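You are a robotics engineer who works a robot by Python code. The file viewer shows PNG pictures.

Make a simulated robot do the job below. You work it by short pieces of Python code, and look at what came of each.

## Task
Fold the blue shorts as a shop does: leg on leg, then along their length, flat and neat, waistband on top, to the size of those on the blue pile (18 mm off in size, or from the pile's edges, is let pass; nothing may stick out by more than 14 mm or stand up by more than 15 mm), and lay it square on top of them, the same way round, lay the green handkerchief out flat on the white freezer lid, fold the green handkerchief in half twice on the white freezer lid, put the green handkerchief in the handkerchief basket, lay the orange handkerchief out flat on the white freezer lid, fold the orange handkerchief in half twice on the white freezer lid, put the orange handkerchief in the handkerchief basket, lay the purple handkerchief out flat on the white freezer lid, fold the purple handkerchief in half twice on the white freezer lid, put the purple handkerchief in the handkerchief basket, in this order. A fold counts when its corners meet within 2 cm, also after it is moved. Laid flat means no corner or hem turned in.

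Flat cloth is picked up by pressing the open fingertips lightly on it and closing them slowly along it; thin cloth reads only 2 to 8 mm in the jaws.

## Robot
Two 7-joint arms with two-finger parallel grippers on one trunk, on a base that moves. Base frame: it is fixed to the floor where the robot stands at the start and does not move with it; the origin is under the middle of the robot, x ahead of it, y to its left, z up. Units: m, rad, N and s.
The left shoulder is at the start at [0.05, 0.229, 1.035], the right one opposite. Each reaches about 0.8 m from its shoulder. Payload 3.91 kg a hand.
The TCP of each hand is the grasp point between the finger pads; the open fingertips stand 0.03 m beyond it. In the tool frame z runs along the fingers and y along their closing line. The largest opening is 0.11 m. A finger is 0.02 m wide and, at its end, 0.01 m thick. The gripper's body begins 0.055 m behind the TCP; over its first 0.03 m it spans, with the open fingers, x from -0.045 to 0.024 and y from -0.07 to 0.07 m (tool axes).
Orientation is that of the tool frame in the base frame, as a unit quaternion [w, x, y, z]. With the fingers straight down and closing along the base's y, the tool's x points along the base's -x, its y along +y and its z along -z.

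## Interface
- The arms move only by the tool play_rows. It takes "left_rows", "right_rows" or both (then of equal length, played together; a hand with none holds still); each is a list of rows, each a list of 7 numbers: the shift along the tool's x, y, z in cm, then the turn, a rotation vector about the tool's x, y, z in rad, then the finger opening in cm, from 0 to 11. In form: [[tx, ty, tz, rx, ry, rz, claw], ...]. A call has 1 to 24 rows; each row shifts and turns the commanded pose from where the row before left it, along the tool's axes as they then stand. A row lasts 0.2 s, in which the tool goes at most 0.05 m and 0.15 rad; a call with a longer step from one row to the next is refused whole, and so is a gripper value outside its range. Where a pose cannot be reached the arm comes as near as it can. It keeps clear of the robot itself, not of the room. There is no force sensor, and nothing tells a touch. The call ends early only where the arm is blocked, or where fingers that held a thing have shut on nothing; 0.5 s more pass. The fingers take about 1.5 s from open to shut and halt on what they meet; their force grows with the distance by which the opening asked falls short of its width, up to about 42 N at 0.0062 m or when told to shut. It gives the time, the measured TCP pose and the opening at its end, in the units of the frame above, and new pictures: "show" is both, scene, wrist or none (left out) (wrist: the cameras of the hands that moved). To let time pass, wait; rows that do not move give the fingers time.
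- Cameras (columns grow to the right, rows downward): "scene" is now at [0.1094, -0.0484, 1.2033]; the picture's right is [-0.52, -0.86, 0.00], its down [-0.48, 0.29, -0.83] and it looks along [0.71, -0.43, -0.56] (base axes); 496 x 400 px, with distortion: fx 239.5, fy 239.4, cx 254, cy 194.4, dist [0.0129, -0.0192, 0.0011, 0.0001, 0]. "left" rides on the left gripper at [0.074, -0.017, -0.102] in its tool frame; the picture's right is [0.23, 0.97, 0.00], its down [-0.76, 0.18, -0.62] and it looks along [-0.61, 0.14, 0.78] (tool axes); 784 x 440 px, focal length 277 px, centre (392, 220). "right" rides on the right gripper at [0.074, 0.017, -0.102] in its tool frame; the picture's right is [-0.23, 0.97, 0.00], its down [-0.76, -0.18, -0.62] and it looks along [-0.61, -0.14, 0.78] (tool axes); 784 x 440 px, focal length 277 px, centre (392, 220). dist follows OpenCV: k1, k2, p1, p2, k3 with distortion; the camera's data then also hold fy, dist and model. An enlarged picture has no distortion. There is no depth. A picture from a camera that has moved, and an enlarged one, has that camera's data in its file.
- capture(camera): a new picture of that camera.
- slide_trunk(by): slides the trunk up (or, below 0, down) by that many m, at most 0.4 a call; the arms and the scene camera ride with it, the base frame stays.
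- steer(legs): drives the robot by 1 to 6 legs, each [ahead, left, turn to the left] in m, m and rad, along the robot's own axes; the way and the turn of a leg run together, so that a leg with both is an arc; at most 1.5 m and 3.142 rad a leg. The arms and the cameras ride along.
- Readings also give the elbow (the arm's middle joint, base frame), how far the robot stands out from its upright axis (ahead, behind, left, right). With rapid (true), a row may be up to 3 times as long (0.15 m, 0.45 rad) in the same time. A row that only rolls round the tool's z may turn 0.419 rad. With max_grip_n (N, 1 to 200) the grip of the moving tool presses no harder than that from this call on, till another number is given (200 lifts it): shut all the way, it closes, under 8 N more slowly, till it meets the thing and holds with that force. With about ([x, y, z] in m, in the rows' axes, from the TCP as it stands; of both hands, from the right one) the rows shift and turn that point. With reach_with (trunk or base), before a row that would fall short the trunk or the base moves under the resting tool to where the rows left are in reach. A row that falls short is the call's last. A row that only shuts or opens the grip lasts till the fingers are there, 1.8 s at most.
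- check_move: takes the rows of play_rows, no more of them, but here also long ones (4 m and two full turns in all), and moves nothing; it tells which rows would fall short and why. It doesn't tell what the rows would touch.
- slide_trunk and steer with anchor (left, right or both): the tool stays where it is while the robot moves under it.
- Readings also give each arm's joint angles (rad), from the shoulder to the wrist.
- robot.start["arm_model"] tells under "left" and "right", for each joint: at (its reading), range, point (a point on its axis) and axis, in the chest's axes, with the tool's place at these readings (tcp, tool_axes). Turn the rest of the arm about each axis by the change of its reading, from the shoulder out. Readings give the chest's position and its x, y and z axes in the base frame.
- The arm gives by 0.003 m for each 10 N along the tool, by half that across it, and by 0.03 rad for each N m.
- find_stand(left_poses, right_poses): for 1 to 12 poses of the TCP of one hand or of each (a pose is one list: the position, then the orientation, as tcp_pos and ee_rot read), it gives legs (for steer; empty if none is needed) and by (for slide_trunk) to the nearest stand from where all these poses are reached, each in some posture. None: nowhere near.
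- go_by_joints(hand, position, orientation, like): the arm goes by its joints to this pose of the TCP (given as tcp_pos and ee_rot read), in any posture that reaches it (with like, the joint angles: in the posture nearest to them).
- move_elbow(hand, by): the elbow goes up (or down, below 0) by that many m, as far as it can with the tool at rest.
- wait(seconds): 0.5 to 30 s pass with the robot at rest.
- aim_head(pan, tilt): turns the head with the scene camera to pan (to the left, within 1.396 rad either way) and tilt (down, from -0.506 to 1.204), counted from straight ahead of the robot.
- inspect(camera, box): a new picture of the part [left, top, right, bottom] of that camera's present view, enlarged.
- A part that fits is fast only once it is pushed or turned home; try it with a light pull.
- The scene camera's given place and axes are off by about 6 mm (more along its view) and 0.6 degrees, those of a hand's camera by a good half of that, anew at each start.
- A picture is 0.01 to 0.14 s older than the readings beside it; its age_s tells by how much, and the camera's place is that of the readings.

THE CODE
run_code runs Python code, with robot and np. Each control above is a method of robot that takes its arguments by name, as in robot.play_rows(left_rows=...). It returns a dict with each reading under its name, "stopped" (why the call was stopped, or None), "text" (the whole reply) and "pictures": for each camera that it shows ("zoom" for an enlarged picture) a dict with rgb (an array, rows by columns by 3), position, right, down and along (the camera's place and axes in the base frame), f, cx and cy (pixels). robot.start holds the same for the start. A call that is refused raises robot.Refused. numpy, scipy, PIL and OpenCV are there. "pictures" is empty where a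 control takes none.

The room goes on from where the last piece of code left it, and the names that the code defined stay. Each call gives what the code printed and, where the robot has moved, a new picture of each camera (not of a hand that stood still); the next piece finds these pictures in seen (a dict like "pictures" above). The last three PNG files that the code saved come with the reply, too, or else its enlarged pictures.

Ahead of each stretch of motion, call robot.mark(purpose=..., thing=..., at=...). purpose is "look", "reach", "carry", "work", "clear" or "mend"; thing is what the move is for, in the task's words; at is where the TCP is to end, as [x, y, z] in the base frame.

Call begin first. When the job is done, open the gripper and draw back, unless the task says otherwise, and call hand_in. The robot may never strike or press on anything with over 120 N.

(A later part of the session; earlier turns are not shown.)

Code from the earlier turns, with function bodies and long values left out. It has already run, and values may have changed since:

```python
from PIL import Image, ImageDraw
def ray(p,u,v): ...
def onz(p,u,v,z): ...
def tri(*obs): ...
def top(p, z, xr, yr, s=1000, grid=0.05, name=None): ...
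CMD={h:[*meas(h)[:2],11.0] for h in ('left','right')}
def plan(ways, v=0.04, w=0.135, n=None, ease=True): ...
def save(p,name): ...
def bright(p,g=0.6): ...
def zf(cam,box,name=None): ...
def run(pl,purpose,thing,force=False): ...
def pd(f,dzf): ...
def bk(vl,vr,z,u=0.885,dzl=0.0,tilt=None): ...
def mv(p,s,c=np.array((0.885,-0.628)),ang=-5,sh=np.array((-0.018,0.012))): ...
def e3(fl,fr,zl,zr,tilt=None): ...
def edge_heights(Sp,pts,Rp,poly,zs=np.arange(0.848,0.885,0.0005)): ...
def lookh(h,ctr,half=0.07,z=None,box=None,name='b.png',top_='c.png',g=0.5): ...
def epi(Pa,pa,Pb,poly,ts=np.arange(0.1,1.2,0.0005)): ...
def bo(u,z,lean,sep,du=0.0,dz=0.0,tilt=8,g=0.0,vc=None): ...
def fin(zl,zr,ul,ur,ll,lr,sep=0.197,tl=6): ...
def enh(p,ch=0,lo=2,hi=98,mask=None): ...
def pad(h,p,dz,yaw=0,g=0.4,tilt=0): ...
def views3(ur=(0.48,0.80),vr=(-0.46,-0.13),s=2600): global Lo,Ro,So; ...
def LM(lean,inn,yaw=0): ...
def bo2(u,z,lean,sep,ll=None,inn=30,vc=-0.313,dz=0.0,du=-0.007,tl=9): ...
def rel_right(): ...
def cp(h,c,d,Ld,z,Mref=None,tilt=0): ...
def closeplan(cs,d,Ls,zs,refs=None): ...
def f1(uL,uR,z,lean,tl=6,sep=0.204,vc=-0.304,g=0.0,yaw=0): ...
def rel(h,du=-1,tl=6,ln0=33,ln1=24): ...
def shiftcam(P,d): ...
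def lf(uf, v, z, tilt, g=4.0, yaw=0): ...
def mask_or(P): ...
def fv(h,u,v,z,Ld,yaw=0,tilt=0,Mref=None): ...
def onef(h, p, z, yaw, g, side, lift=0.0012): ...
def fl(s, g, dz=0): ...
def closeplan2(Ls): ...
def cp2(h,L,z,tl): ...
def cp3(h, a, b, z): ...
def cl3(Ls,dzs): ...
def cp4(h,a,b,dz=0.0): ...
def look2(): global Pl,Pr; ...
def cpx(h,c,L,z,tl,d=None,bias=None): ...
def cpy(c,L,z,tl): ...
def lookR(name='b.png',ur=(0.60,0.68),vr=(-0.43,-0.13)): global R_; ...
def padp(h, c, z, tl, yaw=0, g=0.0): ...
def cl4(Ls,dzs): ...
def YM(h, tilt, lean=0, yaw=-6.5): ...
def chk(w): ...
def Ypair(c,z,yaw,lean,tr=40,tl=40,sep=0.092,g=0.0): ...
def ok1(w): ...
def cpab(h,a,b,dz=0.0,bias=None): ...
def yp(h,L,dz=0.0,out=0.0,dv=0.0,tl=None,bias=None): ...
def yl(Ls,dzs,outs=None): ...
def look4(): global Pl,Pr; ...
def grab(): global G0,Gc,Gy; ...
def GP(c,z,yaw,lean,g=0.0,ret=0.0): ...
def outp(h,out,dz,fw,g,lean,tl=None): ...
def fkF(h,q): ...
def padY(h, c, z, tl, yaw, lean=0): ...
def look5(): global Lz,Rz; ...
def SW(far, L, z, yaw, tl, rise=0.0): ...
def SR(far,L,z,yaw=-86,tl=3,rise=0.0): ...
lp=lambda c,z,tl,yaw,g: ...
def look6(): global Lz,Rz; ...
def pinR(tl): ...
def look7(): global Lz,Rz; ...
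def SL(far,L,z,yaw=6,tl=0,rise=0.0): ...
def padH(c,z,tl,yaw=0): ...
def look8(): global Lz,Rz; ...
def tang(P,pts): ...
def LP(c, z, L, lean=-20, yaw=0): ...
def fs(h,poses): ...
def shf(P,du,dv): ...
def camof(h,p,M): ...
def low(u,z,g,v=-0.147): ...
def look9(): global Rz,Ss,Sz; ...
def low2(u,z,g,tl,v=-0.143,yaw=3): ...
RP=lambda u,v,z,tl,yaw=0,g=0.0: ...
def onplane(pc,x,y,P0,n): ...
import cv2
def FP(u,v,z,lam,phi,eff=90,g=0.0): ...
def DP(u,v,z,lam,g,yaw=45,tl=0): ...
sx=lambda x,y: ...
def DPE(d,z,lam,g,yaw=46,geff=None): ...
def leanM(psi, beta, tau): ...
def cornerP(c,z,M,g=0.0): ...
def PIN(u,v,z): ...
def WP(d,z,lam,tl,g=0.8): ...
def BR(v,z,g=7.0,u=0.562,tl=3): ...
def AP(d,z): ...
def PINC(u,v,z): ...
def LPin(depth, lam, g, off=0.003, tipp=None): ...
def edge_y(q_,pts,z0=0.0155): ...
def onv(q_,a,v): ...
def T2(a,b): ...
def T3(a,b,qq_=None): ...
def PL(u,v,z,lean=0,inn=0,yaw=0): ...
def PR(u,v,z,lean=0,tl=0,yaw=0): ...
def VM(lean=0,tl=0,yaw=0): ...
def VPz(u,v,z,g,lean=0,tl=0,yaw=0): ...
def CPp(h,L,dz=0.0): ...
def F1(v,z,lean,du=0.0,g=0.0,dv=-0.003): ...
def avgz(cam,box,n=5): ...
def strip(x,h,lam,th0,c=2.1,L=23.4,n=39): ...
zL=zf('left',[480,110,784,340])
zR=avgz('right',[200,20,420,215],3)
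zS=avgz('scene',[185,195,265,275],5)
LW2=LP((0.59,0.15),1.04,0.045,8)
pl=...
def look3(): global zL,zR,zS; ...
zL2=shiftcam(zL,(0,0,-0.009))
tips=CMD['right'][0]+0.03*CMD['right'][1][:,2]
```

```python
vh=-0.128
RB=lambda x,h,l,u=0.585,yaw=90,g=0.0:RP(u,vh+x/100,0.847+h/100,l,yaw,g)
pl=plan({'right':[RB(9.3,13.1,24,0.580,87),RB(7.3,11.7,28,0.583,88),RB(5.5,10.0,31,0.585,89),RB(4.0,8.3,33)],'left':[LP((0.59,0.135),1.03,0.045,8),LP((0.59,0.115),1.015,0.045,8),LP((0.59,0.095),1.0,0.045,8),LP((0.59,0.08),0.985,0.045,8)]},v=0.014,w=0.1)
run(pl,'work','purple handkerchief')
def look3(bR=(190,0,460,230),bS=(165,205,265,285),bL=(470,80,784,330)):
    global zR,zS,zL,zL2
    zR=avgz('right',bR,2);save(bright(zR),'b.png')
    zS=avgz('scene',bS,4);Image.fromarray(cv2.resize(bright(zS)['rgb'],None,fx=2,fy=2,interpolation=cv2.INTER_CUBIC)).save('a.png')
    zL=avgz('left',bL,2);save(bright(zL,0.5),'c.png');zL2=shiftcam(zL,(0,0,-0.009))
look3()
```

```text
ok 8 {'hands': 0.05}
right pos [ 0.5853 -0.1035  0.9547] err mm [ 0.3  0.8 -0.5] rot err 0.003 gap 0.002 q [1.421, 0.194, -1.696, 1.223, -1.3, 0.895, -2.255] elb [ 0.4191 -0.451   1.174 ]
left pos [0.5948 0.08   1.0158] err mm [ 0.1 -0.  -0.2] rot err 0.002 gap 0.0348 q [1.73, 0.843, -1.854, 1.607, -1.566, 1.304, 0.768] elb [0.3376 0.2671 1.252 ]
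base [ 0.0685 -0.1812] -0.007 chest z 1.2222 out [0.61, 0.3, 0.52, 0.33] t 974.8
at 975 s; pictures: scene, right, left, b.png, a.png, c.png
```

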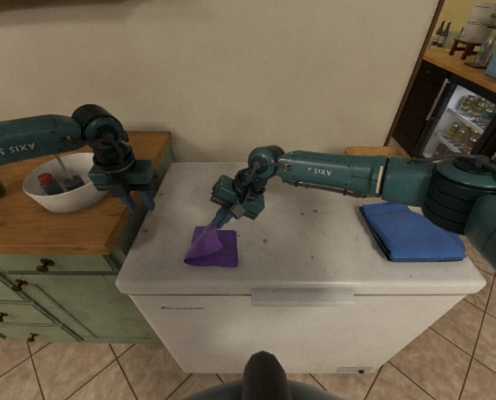

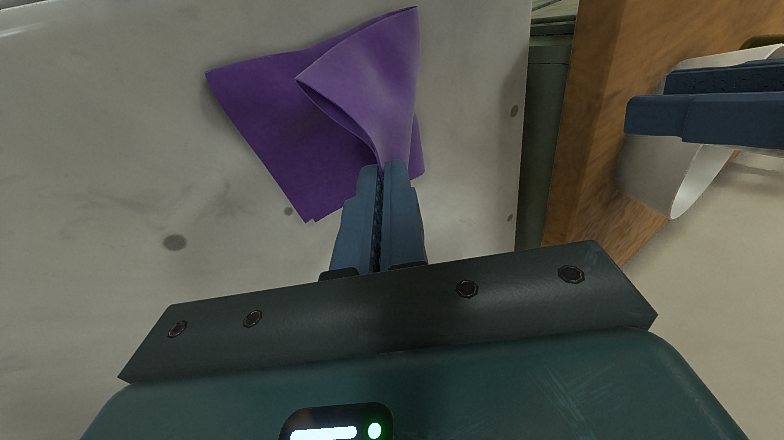

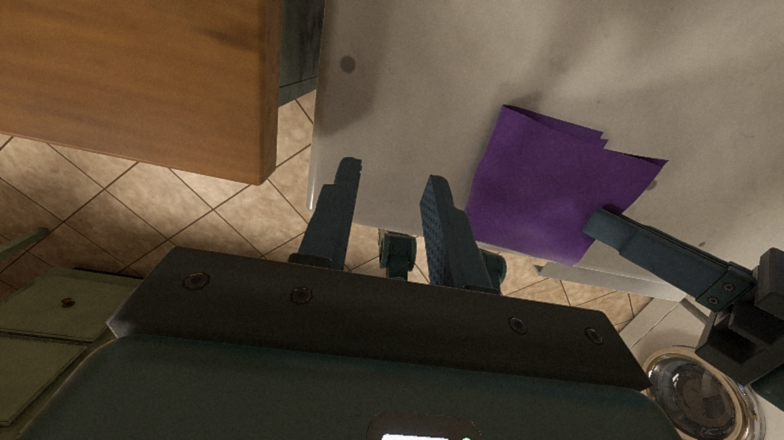

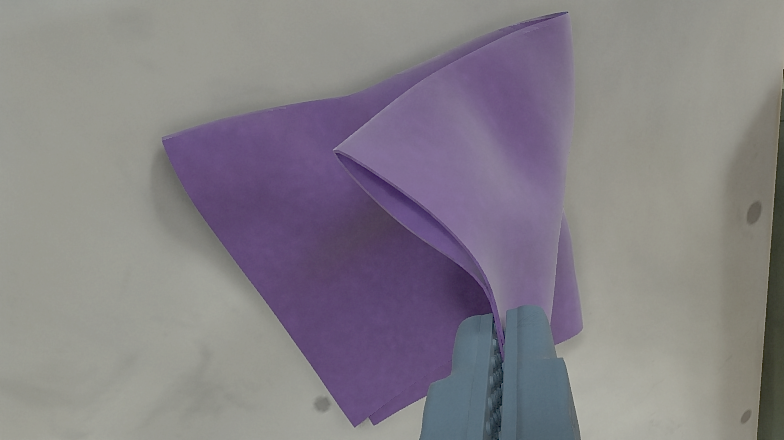

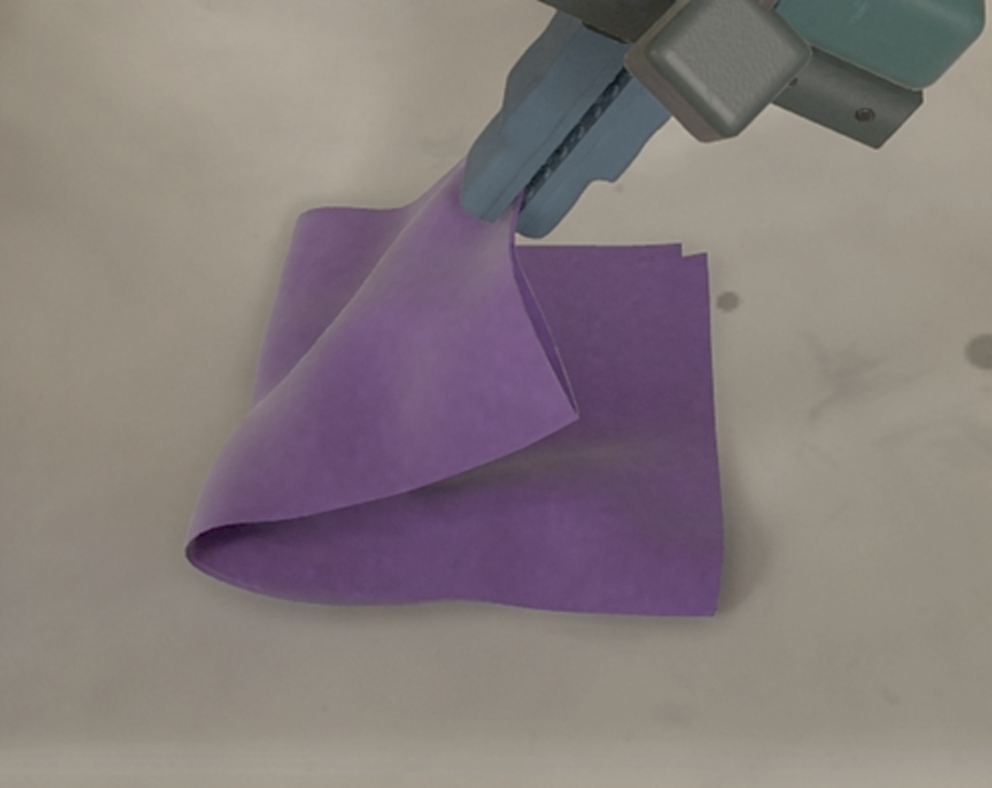

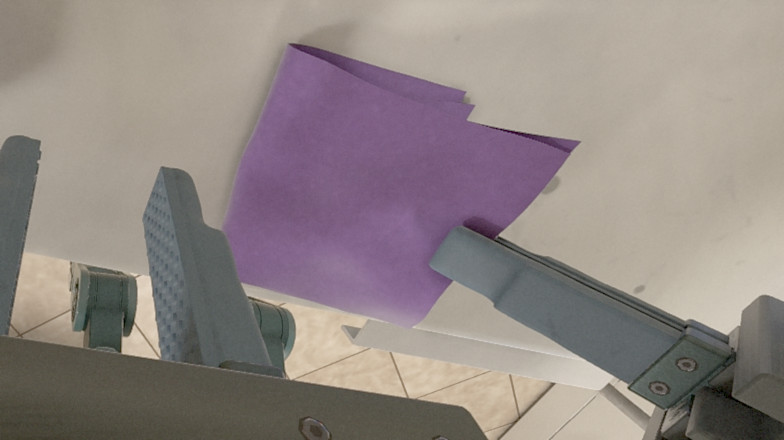

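```python
for n,a,b,c in [('near tail',(163,139),(715,615),None),('far inner',(354,427),(707,253),(476,106)),('far outer',(373,424),(681,243),(466,92)),('flap',(334,151),(578,417),(417,326)),('near bend',(568,13),(186,550),None),('far bend',(581,331),(300,211),(290,44))]:
    print(n,tri((zR,*a),(zS,b[0]/2,b[1]/2)), onz(zR,*a,0.851), None if c is None else tri((zR,*a),(zL2,*c)))
tips=CMD['right'][0]+0.03*CMD['right'][1][:,2];print(tips)
for a in [(573,151),(581,141)]:
    for z_ in (0.915,0.925,0.935): X=onz(zL2,*a,z_);print(a,X,np.linalg.norm(X-(tips-0.009*CMD['right'][1][:,2])))
```

```text
near tail (array([ 0.5203, -0.1391,  0.8396]), [0.0008, 0.0008]) [ 0.5197 -0.1384  0.851 ] None
far inner (array([ 0.6426, -0.131 ,  0.8372]), [0.0008, 0.0008]) [ 0.6341 -0.1309  0.851 ] (array([ 0.6351, -0.1316,  0.8513]), [0.0012, 0.0012])
far outer (array([ 0.6439, -0.1234,  0.8405]), [0.0008, 0.0008]) [ 0.6373 -0.1235  0.851 ] (array([ 0.6404, -0.1239,  0.8482]), [0.0013, 0.0013])
flap (array([ 0.5293, -0.109 ,  0.912 ]), [0.001, 0.001]) [ 0.537  -0.0936  0.851 ] (array([ 0.5301, -0.1115,  0.922 ]), [0.0022, 0.0022])
near bend (array([ 0.5191, -0.01  ,  0.8737]), [0.0014, 0.0014]) [0.5208 0.0085 0.851 ] None
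far bend (array([ 0.6457, -0.0133,  0.8539]), [0.0003, 0.0003]) [ 0.6479 -0.0112  0.851 ] (array([ 0.6434, -0.0149,  0.857 ]), [0.0005, 0.0005])
[ 0.585 -0.088  0.93 ]
(573, 151) [ 0.6329 -0.1331  0.915 ] 0.06647571828892954
(573, 151) [ 0.6341 -0.1216  0.925 ] 0.05825073252768545
(573, 151) [ 0.6353 -0.1101  0.935 ] 0.05322906750973989
(581, 141) [ 0.6377 -0.1332  0.915 ] 0.07008586645199599
(581, 141) [ 0.6386 -0.1218  0.925 ] 0.062187211180619525
(581, 141) [ 0.6396 -0.1103  0.935 ] 0.05734064438540956
at 975 s; pictures: none, as the robot has not moved
```

```python
pl=plan({'right':[RB(2.5,8.0,35,0.590,95),RB(1.1,7.3,37,0.594,99)]},v=0.009,w=0.06)
run(pl,'work','purple handkerchief')
look3(bR=(190,0,480,230),bS=(165,205,265,285),bL=(470,80,784,330))
```

```text
ok 4 {'hands': 0.079}
right pos [ 0.5964 -0.1343  0.9429] err mm [-0.4  0.6 -1.1] rot err 0.005 gap 0.002 q [1.333, 0.239, -1.597, 1.114, -1.183, 1.002, -2.623] elb [ 0.412  -0.4639  1.1502]
base [ 0.0684 -0.1811] -0.007 chest z 1.2222 out [0.61, 0.3, 0.52, 0.35] t 976.2
at 976 s; pictures: scene, right, b.png, a.png, c.png
```

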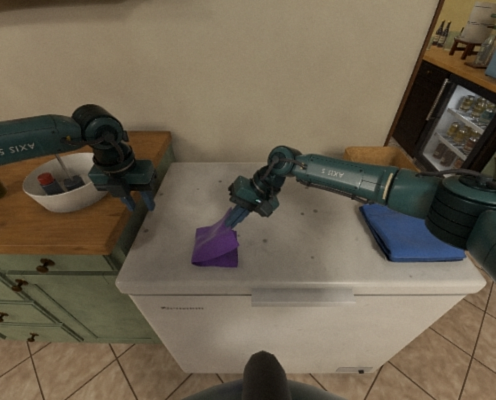

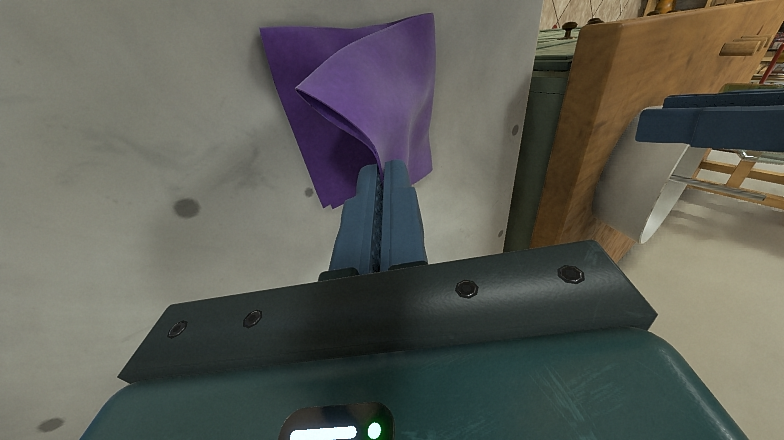

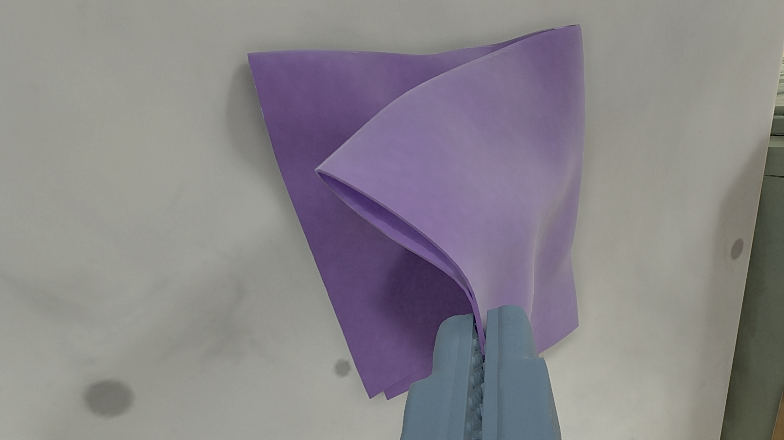

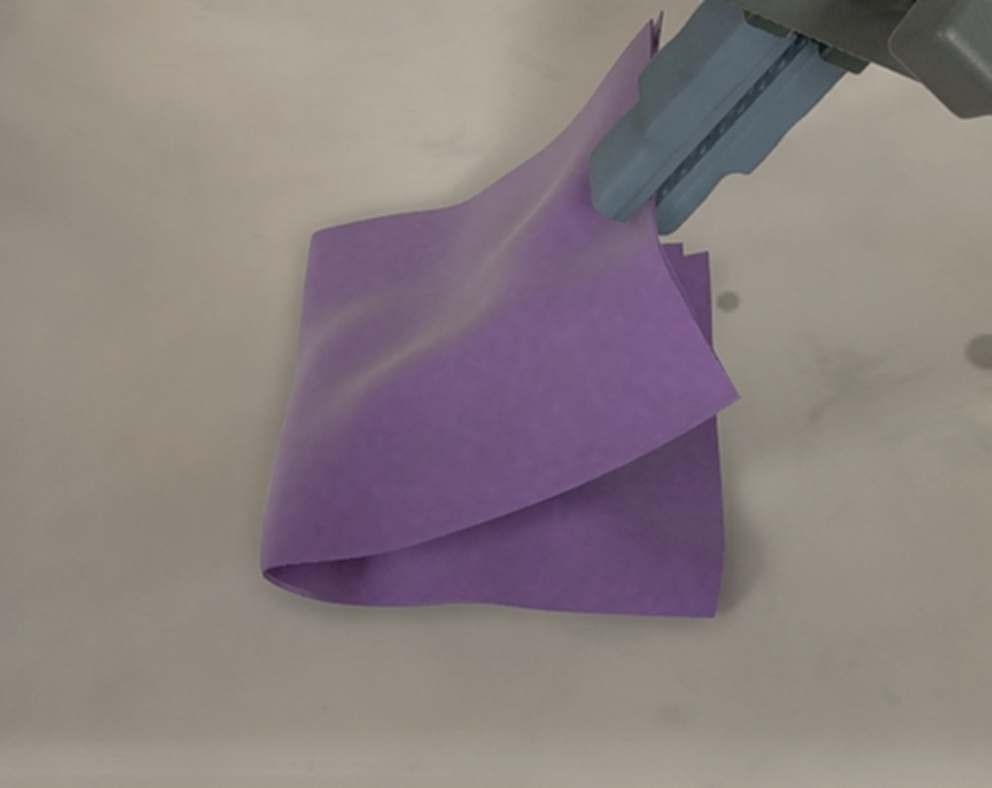

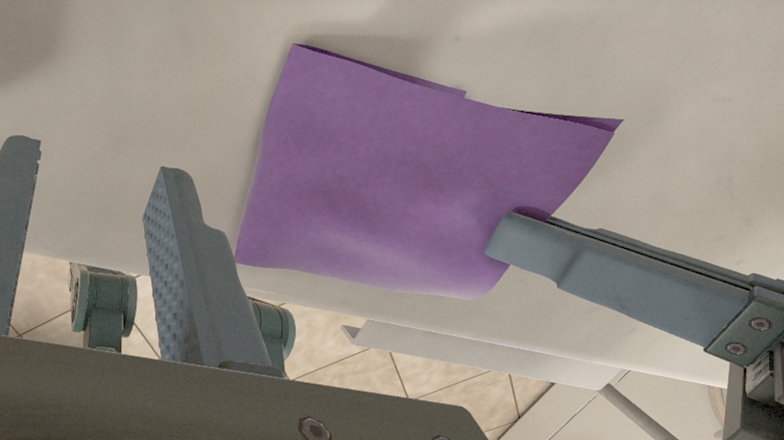

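```python
for n,a,b,c in [('near tail',(248,54),(715,616),None),('far inner',(370,398),(708,252),None),('far outer',(387,399),(682,243),(466,92)),('flap',(316,170),(739,398),(480,299)),('near bend',(580,25),(262,572),(236,263)),('far bend',(578,326),(313,234),(294,44))]:
    print(n,tri((zR,*a),(zS,b[0]/2,b[1]/2)), onz(zR,*a,0.851), None if c is None else tri((zR,*a),(zL2,*c)))
print('far top outer',tri((zL2,615,132),(zS,652/2,20/2)));print('far top inner',tri((zL2,623,120),(zS,662/2,12/2)))
tips=CMD['right'][0]+0.03*CMD['right'][1][:,2];print(tips)
```

```text
near tail (array([ 0.5188, -0.1388,  0.8426]), [0.0015, 0.0015]) [ 0.5197 -0.1396  0.851 ] None
far inner (array([ 0.6358, -0.1323,  0.8473]), [0.0011, 0.0011]) [ 0.6346 -0.1325  0.851 ] None
far outer (array([ 0.6404, -0.1246,  0.8457]), [0.0009, 0.0009]) [ 0.6381 -0.1257  0.851 ] (array([ 0.6407, -0.1249,  0.8479]), [0.0008, 0.0008])
flap (array([ 0.5455, -0.1463,  0.8982]), [0.0014, 0.0014]) [ 0.551  -0.1295  0.851 ] (array([ 0.5466, -0.1493,  0.9095]), [0.002, 0.002])
near bend (array([ 0.5194, -0.0273,  0.8637]), [0.0013, 0.0013]) [ 0.5192 -0.0138  0.851 ] (array([ 0.5204, -0.0307,  0.8687]), [0.0001, 0.0001])
far bend (array([ 0.643 , -0.0166,  0.8476]), [0.0008, 0.0008]) [ 0.6419 -0.019   0.851 ] (array([ 0.6426, -0.0192,  0.851 ]), [0.0008, 0.0008])
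far top outer (array([ 0.6449, -0.1222,  0.933 ]), [0.0012, 0.0012])
far top inner (array([ 0.6498, -0.1243,  0.931 ]), [0.001, 0.001])
[ 0.594 -0.117  0.92 ]
at 976 s; pictures: none, as the robot has not moved
```

```python
pl=plan({'right':[RB(1.0,5.8,38,0.589,98),RB(0.8,4.4,40,0.586,97)]},v=0.008,w=0.06)
run(pl,'work','purple handkerchief')
look3(bR=(190,0,480,230),bS=(175,205,265,280),bL=(470,80,740,330))
```

```text
ok 4 {'hands': 0.11}
right pos [ 0.5882 -0.1388  0.9137] err mm [-0.2  0.3 -0.3] rot err 0.003 gap 0.002 q [1.258, 0.274, -1.59, 1.143, -1.192, 0.923, -2.642] elb [ 0.4043 -0.4753  1.128 ]
base [ 0.0684 -0.1811] -0.007 chest z 1.2222 out [0.61, 0.3, 0.52, 0.36] t 977.5
at 978 s; pictures: scene, right, b.png, a.png, c.png
```

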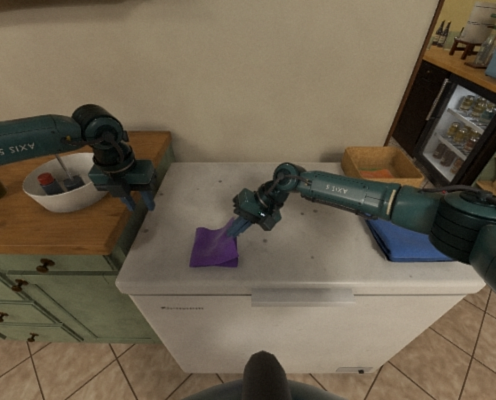

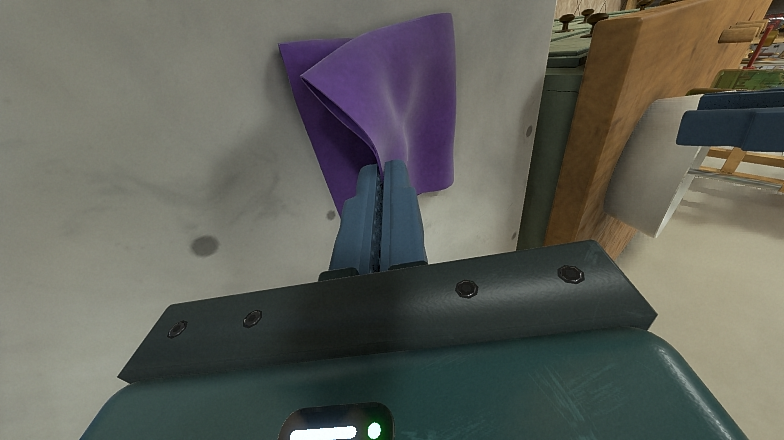

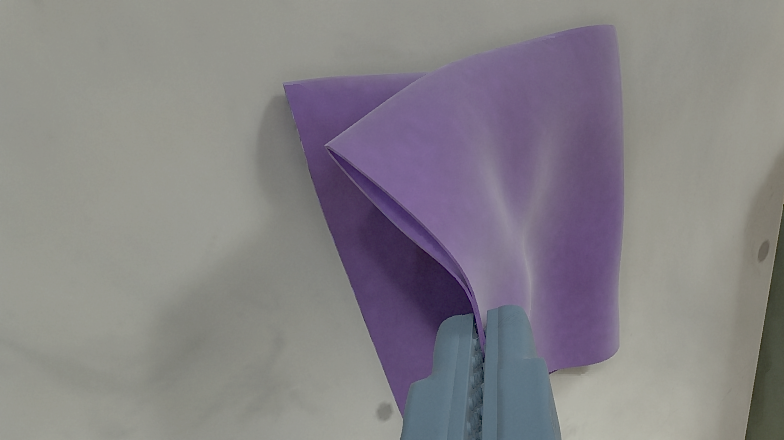

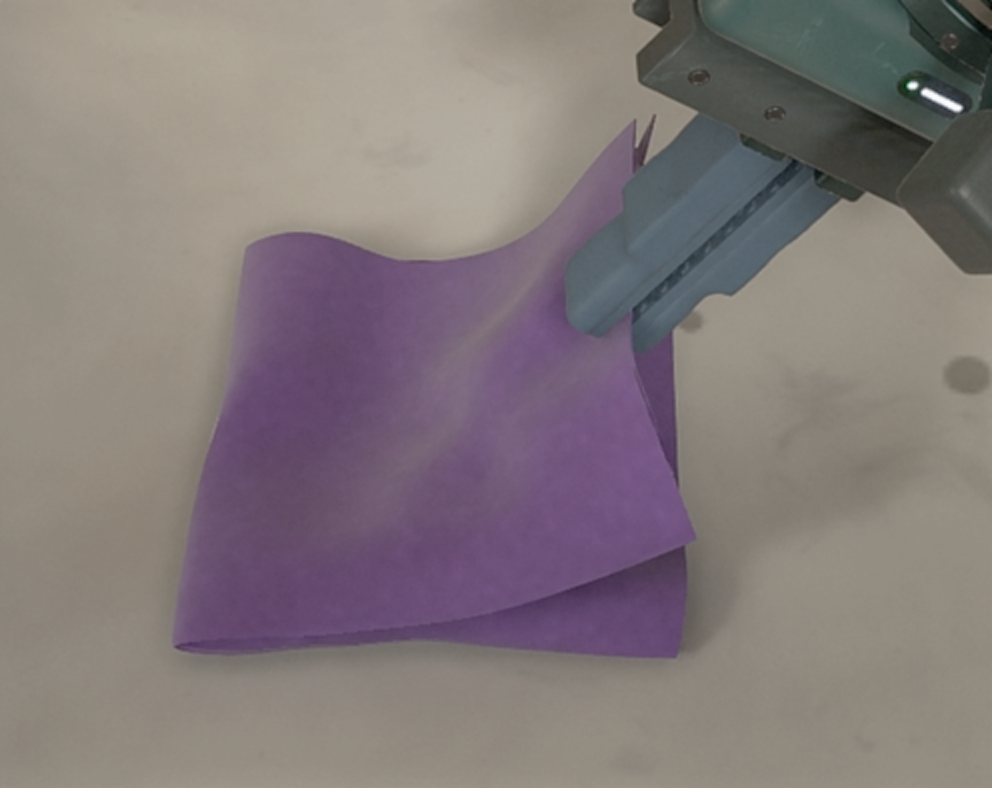

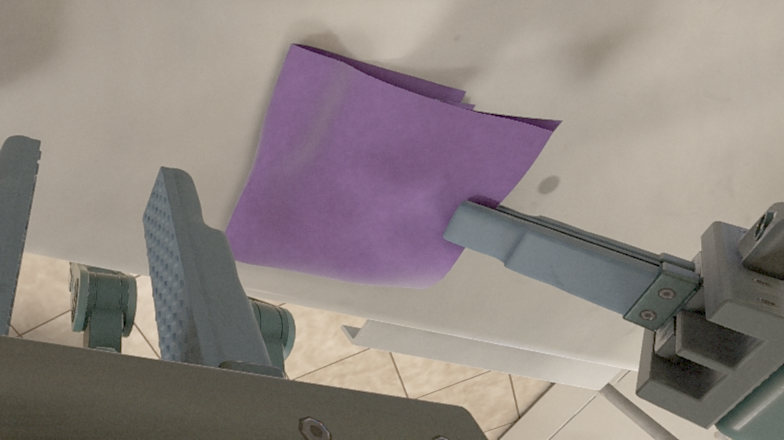

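```python
for n,a,b,c in [('near tail',(284,83),(677,657),None),('flap',(325,146),(695,539),(436,287)),('near bend',(614,27),(174,645),None),('far bend',(618,350),(246,247),(292,44))]:
    print(n,tri((zR,*a),(zS,b[0]/2,b[1]/2)), onz(zR,*a,0.851), None if c is None else tri((zR,*a),(zL2,*c)))
print('far top outer',tri((zL2,554,131),(zS,634/2,120/2)));print('far top inner',tri((zL2,561,121),(zS,655/2,115/2)))
print('far tail outer',onz(zL2,466,92,0.848),'inner',onz(zL2,476,106,0.851))
tips=CMD['right'][0]+0.03*CMD['right'][1][:,2];print(tips)
```

```text
near tail (array([ 0.5184, -0.1389,  0.8438]), [0.0016, 0.0016]) [ 0.5192 -0.14    0.851 ] None
flap (array([ 0.5319, -0.1442,  0.8724]), [0.0013, 0.0013]) [ 0.5342 -0.1343  0.851 ] (array([ 0.5343, -0.1484,  0.8831]), [0.0028, 0.0028])
near bend (array([ 0.5169, -0.0215,  0.8529]), [0.001, 0.001]) [ 0.5175 -0.0182  0.851 ] None
far bend (array([ 0.6451, -0.0158,  0.8476]), [0.0016, 0.0016]) [ 0.6444 -0.0184  0.851 ] (array([ 0.6435, -0.0187,  0.8514]), [0.0006, 0.0006])
far top outer (array([ 0.6372, -0.1273,  0.9051]), [0.0014, 0.0014])
far top inner (array([ 0.642 , -0.132 ,  0.9013]), [0.0008, 0.0008])
far tail outer [ 0.6413 -0.1255  0.848 ] inner [ 0.636  -0.1333  0.851 ]
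[ 0.586 -0.12   0.891]
at 978 s; pictures: none, as the robot has not moved
```

```python
pl=plan({'right':[RB(1.0,3.1,42,0.585,98),RB(1.2,1.8,44,0.585,99)]},v=0.007,w=0.06)
run(pl,'work','purple handkerchief')
look3(bR=(190,0,500,250),bS=(175,205,265,280),bL=(470,80,740,330))
```

```text
ok 4 {'hands': 0.131}
right pos [ 0.5878 -0.136   0.8862] err mm [-0.5  0.6 -0.4] rot err 0.007 gap 0.002 q [1.169, 0.241, -1.538, 1.037, -1.14, 0.932, -2.81] elb [ 0.3966 -0.4651  1.1032]
base [ 0.0684 -0.1811] -0.007 chest z 1.2222 out [0.61, 0.3, 0.52, 0.35] t 979.0
at 979 s; pictures: scene, right, b.png, a.png, c.png
```

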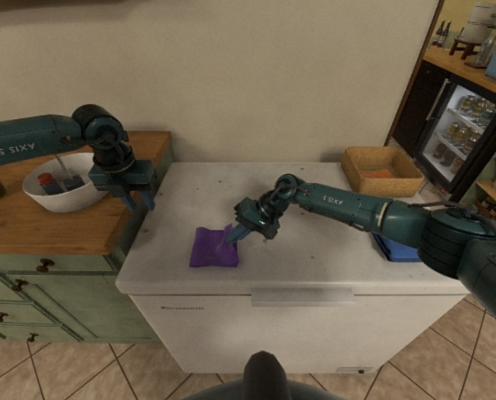

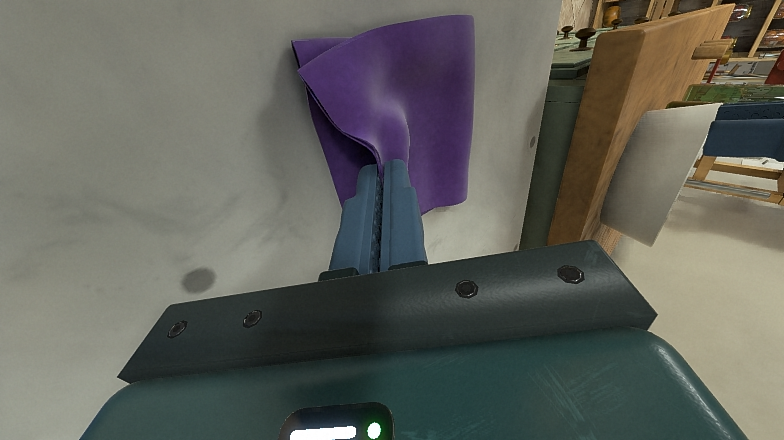

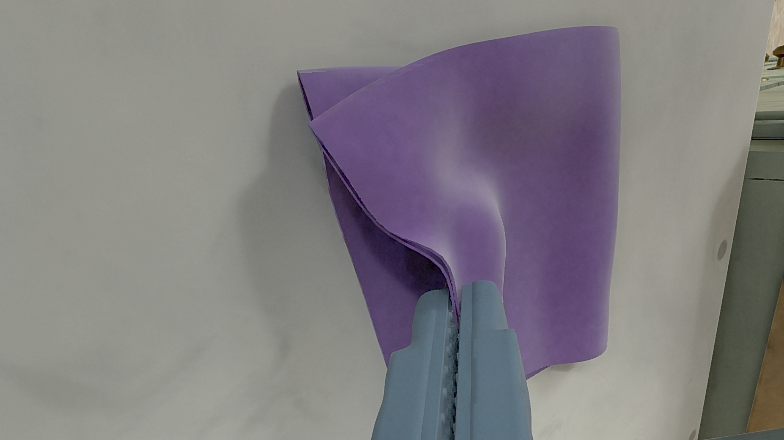

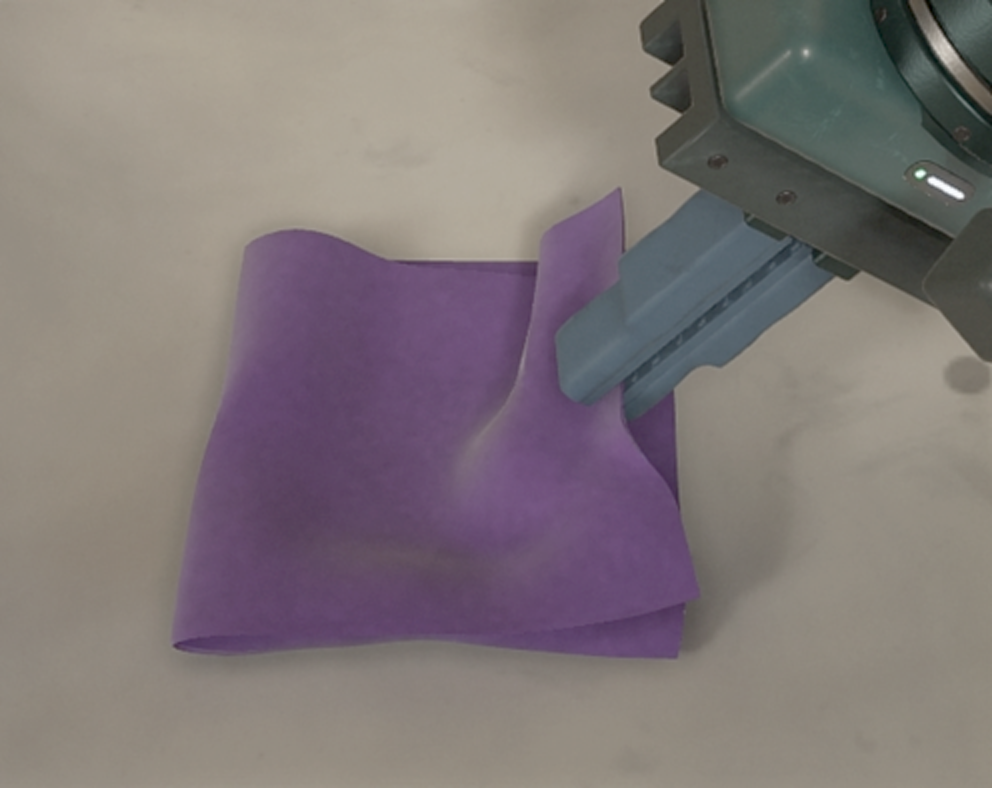

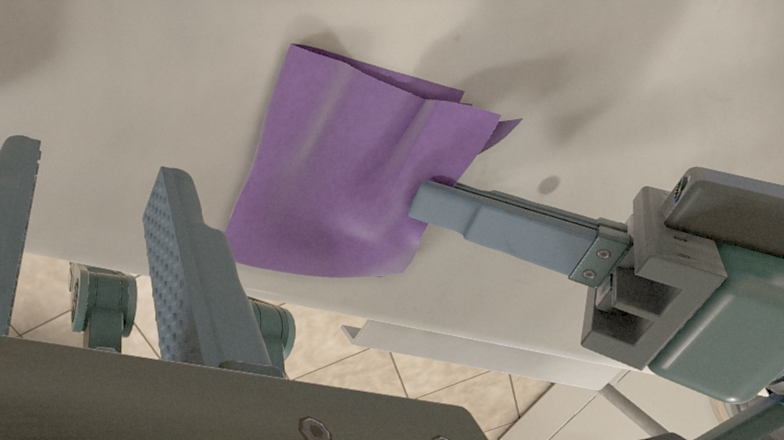

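```python
print('corner outer',tri((zL2,500,114),(zS,620/2,187/2)))
for a in [(428,99),(435,100),(445,101)]: print('shoulder',a,tri((zL2,*a),(zS,543/2,235/2)))
print('apex',tri((zL2,290,45),(zS,246/2,247/2)))
for a in [(315,53),(325,57),(335,61)]: print('bulb top',a,tri((zL2,*a),(zS,300/2,230/2)))
for a in [(360,73),(370,77),(380,81)]: print('down',a,tri((zL2,*a),(zS,390/2,260/2)))
for a in [(405,92),(415,95),(420,97)]: print('foot',a,tri((zL2,*a),(zS,530/2,275/2)))
for z_ in (0.865,0.87,0.875,0.88): print('inner corner',onz(zL2,522,119,z_))
print('flap',tri((zR,309,124),(zS,699/2,595/2)),tri((zR,309,124),(zL2,403,272)),'tail',tri((zR,297,72),(zS,677/2,657/2)))
zz=avgz('left',(550,95,650,175),3);save(bright(zz,0.5),'c.png')
```

```text
corner outer (array([ 0.6368, -0.122 ,  0.8794]), [0.001, 0.001])
shoulder (428, 99) (array([ 0.635 , -0.0988,  0.8598]), [0.0011, 0.0011])
shoulder (435, 100) (array([ 0.6347, -0.0999,  0.8618]), [0.0003, 0.0003])
shoulder (445, 101) (array([ 0.6345, -0.1014,  0.8644]), [0.0022, 0.0022])
apex (array([ 0.6418, -0.0175,  0.8498]), [0.0009, 0.0009])
bulb top (315, 53) (array([ 0.6424, -0.0314,  0.8543]), [0.0009, 0.0009])
bulb top (325, 57) (array([ 0.6408, -0.0337,  0.8581]), [0.001, 0.001])
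bulb top (335, 61) (array([ 0.6393, -0.0359,  0.8619]), [0.003, 0.003])
down (360, 73) (array([ 0.6367, -0.0585,  0.8514]), [0.0019, 0.0019])
down (370, 77) (array([ 0.6351, -0.0605,  0.8554]), [0.0039, 0.0039])
down (380, 81) (array([ 0.6336, -0.0625,  0.8594]), [0.0057, 0.0057])
foot (405, 92) (array([ 0.634 , -0.0945,  0.8451]), [0.0006, 0.0006])
foot (415, 95) (array([ 0.6329, -0.0963,  0.8488]), [0.0014, 0.0014])
foot (420, 97) (array([ 0.6321, -0.0972,  0.8509]), [0.0024, 0.0024])
inner corner [ 0.6365 -0.15    0.865 ]
inner corner [ 0.6369 -0.1451  0.87  ]
inner corner [ 0.6373 -0.1401  0.875 ]
inner corner [ 0.6377 -0.1352  0.88  ]
flap (array([ 0.5287, -0.1447,  0.854 ]), [0.0012, 0.0012]) (array([ 0.53  , -0.1462,  0.8586]), [0.0009, 0.0009]) tail (array([ 0.5183, -0.1394,  0.8439]), [0.0012, 0.0012])
at 979 s; pictures: c.png
```

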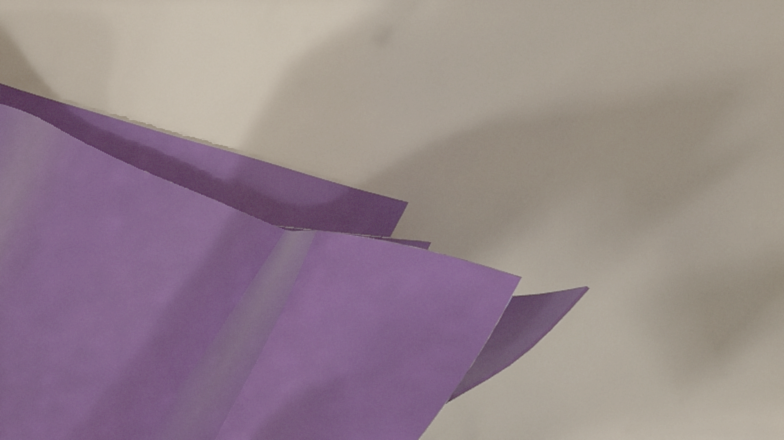

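```python
pl=plan({'right':[RB(1.5,4.4,40,0.586,99),RB(3.2,7.3,34,0.588,99),RB(5.5,8.8,29,0.590,99)]},v=0.016,w=0.08)
run(pl,'work','purple handkerchief')
look3(bR=(170,0,480,250),bS=(165,205,265,285),bL=(470,80,784,330))
```

```text
ok 6 {'hands': 0.046}
right pos [ 0.5919 -0.0867  0.9607] err mm [-0.4  0.7 -0.5] rot err 0.003 gap 0.002 q [1.422, 0.065, -1.653, 1.028, -1.264, 1.068, -2.457] elb [ 0.4221 -0.411   1.1749]
base [ 0.0684 -0.1811] -0.007 chest z 1.2221 out [0.61, 0.3, 0.52, 0.3] t 980.6
at 981 s; pictures: scene, right, b.png, a.png, c.png
```

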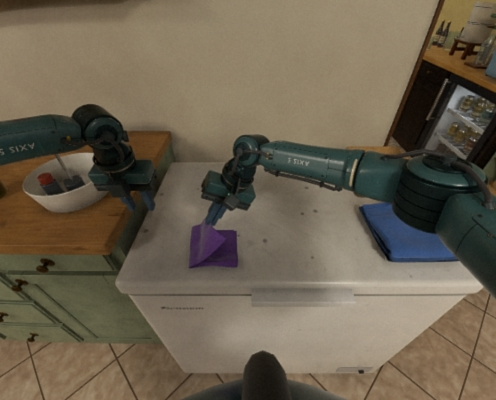

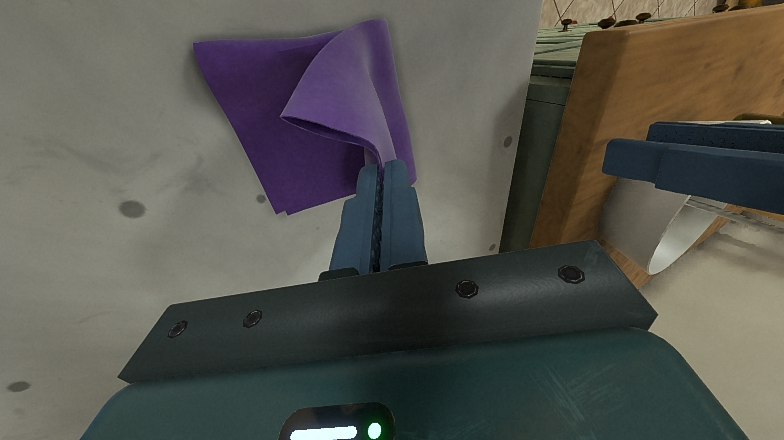

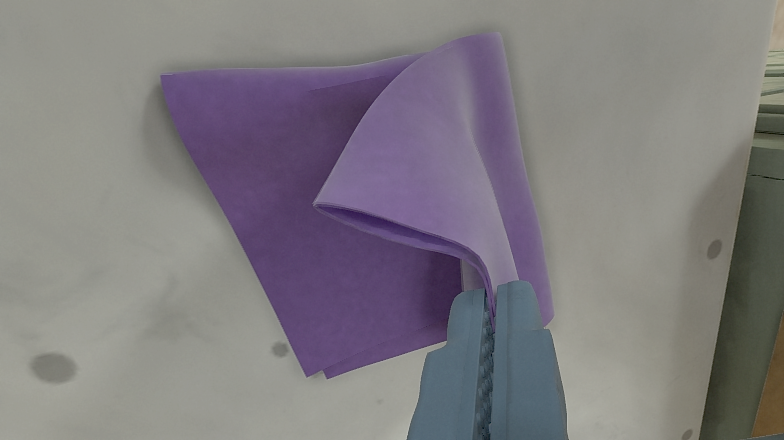

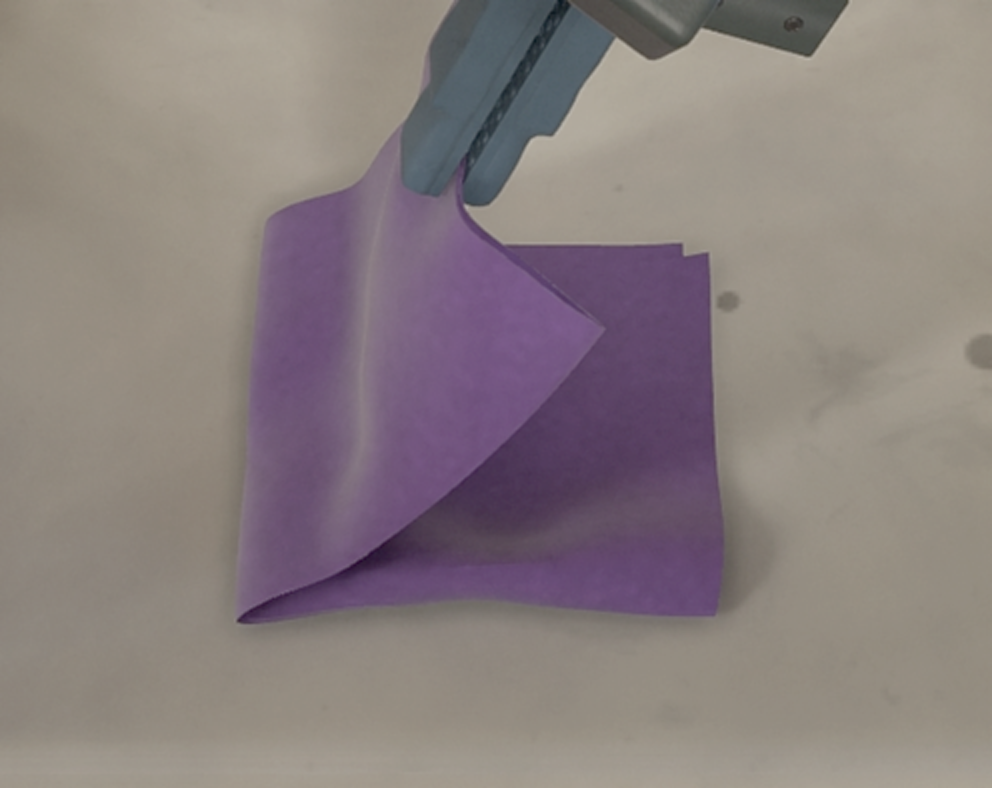

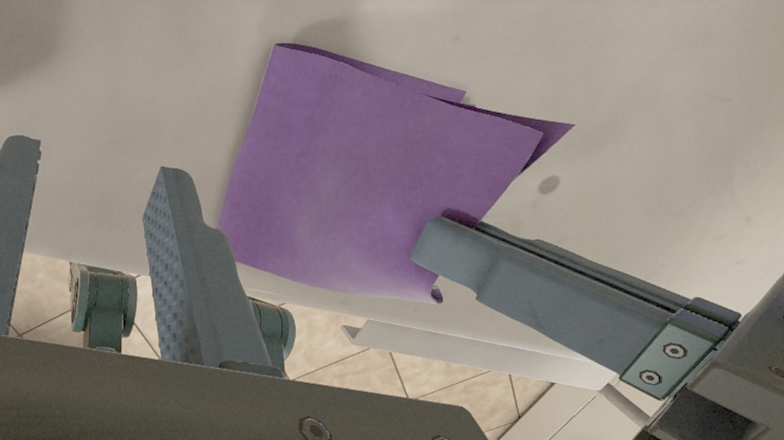

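```python
print('far bend',tri((zL2,275,45),(zS,268/2,218/2)),tri((zL2,275,45),(zR,552,320)))
print('near bend',tri((zR,499,33),(zS,238/2,620/2)))
print('tails',onz(zR,161,75,0.852),onz(zR,306,376,0.851),onz(zR,327,378,0.849))
```

```text
far bend (array([ 0.6405, -0.0067,  0.8575]), [0.001, 0.001]) (array([ 0.6418, -0.007 ,  0.8597]), [0.0007, 0.0007])
near bend (array([ 0.5169, -0.0183,  0.8453]), [0.0012, 0.0012])
tails [ 0.5202 -0.1385  0.852 ] [ 0.6344 -0.131   0.851 ] [ 0.6397 -0.1229  0.849 ]
at 981 s; pictures: none, as the robot has not moved
```

```python
pl=plan({'right':[RB(3.6,7.0,34,0.588,99),RB(2.4,5.0,39,0.585,98),RB(1.6,3.2,43,0.583,98),RB(1.2,1.8,46,0.583,98)]},v=0.013,w=0.07)
run(pl,'work','purple handkerchief')
look3(bR=(190,0,500,250),bS=(175,205,265,280),bL=(470,80,740,330))
```

```text
ok 8 {'hands': 0.057}
right pos [ 0.586  -0.1369  0.8854] err mm [ 0.   0.4 -0.4] rot err 0.006 gap 0.002 q [1.15, 0.26, -1.525, 1.054, -1.114, 0.909, -2.834] elb [ 0.3933 -0.4707  1.0991]
base [ 0.0684 -0.1811] -0.007 chest z 1.2219 out [0.61, 0.3, 0.52, 0.35] t 983.1
at 983 s; pictures: scene, right, b.png, a.png, c.png
```

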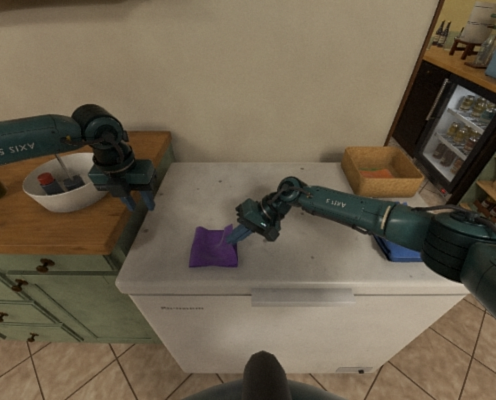

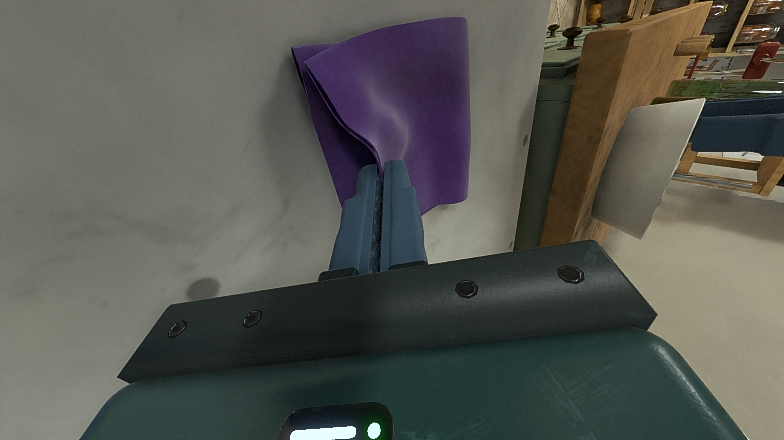

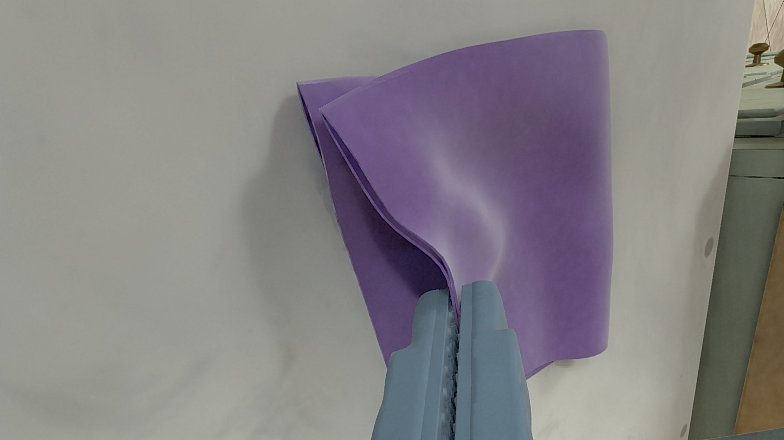

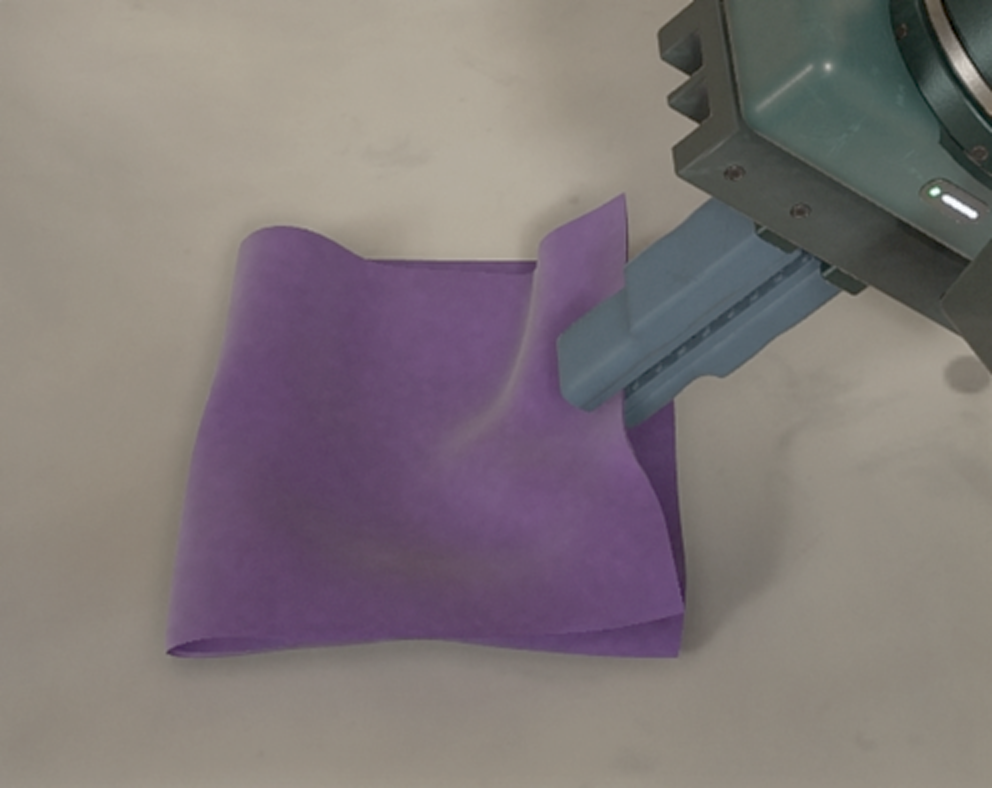

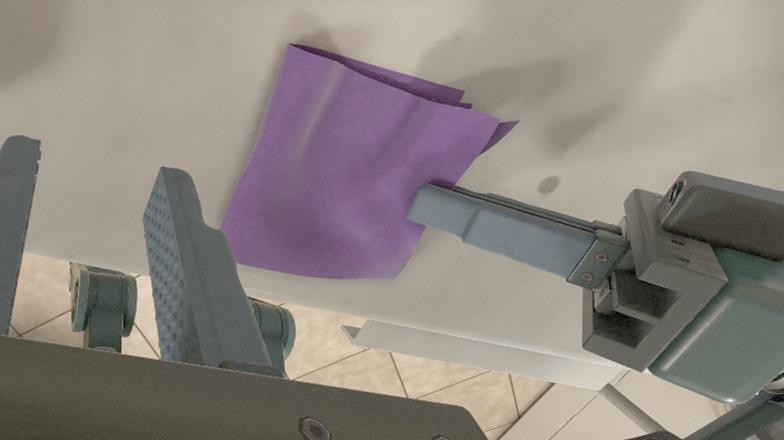

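```python
print('corner outer',tri((zL2,499,119),(zS,624/2,194/2)))
print('apex',tri((zL2,289,45),(zS,241/2,243/2)))
for a in [(428,101),(435,102),(445,104)]: print('shoulder',a,tri((zL2,*a),(zS,541/2,240/2)))
for a in [(405,91),(415,95),(420,97)]: print('foot',a,tri((zL2,*a),(zS,530/2,275/2)))
print('flap',tri((zR,319,109),(zS,683/2,613/2)),tri((zR,319,109),(zL2,396,277)),'tail',tri((zR,297,83),(zS,677/2,657/2)))
zz=avgz('left',(550,95,650,175),3);save(bright(zz,0.5),'c.png')
zz2=avgz('left',(490,85,590,160),3);save(bright(zz2,0.5),'b.png')
```

```text
corner outer (array([ 0.6344, -0.1232,  0.8791]), [0.0011, 0.0011])
apex (array([ 0.6418, -0.0163,  0.8513]), [0.0009, 0.0009])
shoulder (428, 101) (array([ 0.6337, -0.0987,  0.8598]), [0.0005, 0.0005])
shoulder (435, 102) (array([ 0.6334, -0.0999,  0.8618]), [0.0009, 0.0009])
shoulder (445, 104) (array([ 0.6328, -0.1014,  0.8648]), [0.0028, 0.0028])
foot (405, 91) (array([ 0.6344, -0.0944,  0.8446]), [0.0005, 0.0005])
foot (415, 95) (array([ 0.6329, -0.0963,  0.8487]), [0.0015, 0.0015])
foot (420, 97) (array([ 0.6321, -0.0972,  0.8508]), [0.0025, 0.0025])
flap (array([ 0.5237, -0.141 ,  0.8541]), [0.0012, 0.0012]) (array([ 0.5254, -0.1432,  0.8591]), [0.0012, 0.0012]) tail (array([ 0.5181, -0.1394,  0.8441]), [0.0012, 0.0012])
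at 983 s; pictures: c.png, b.png
```

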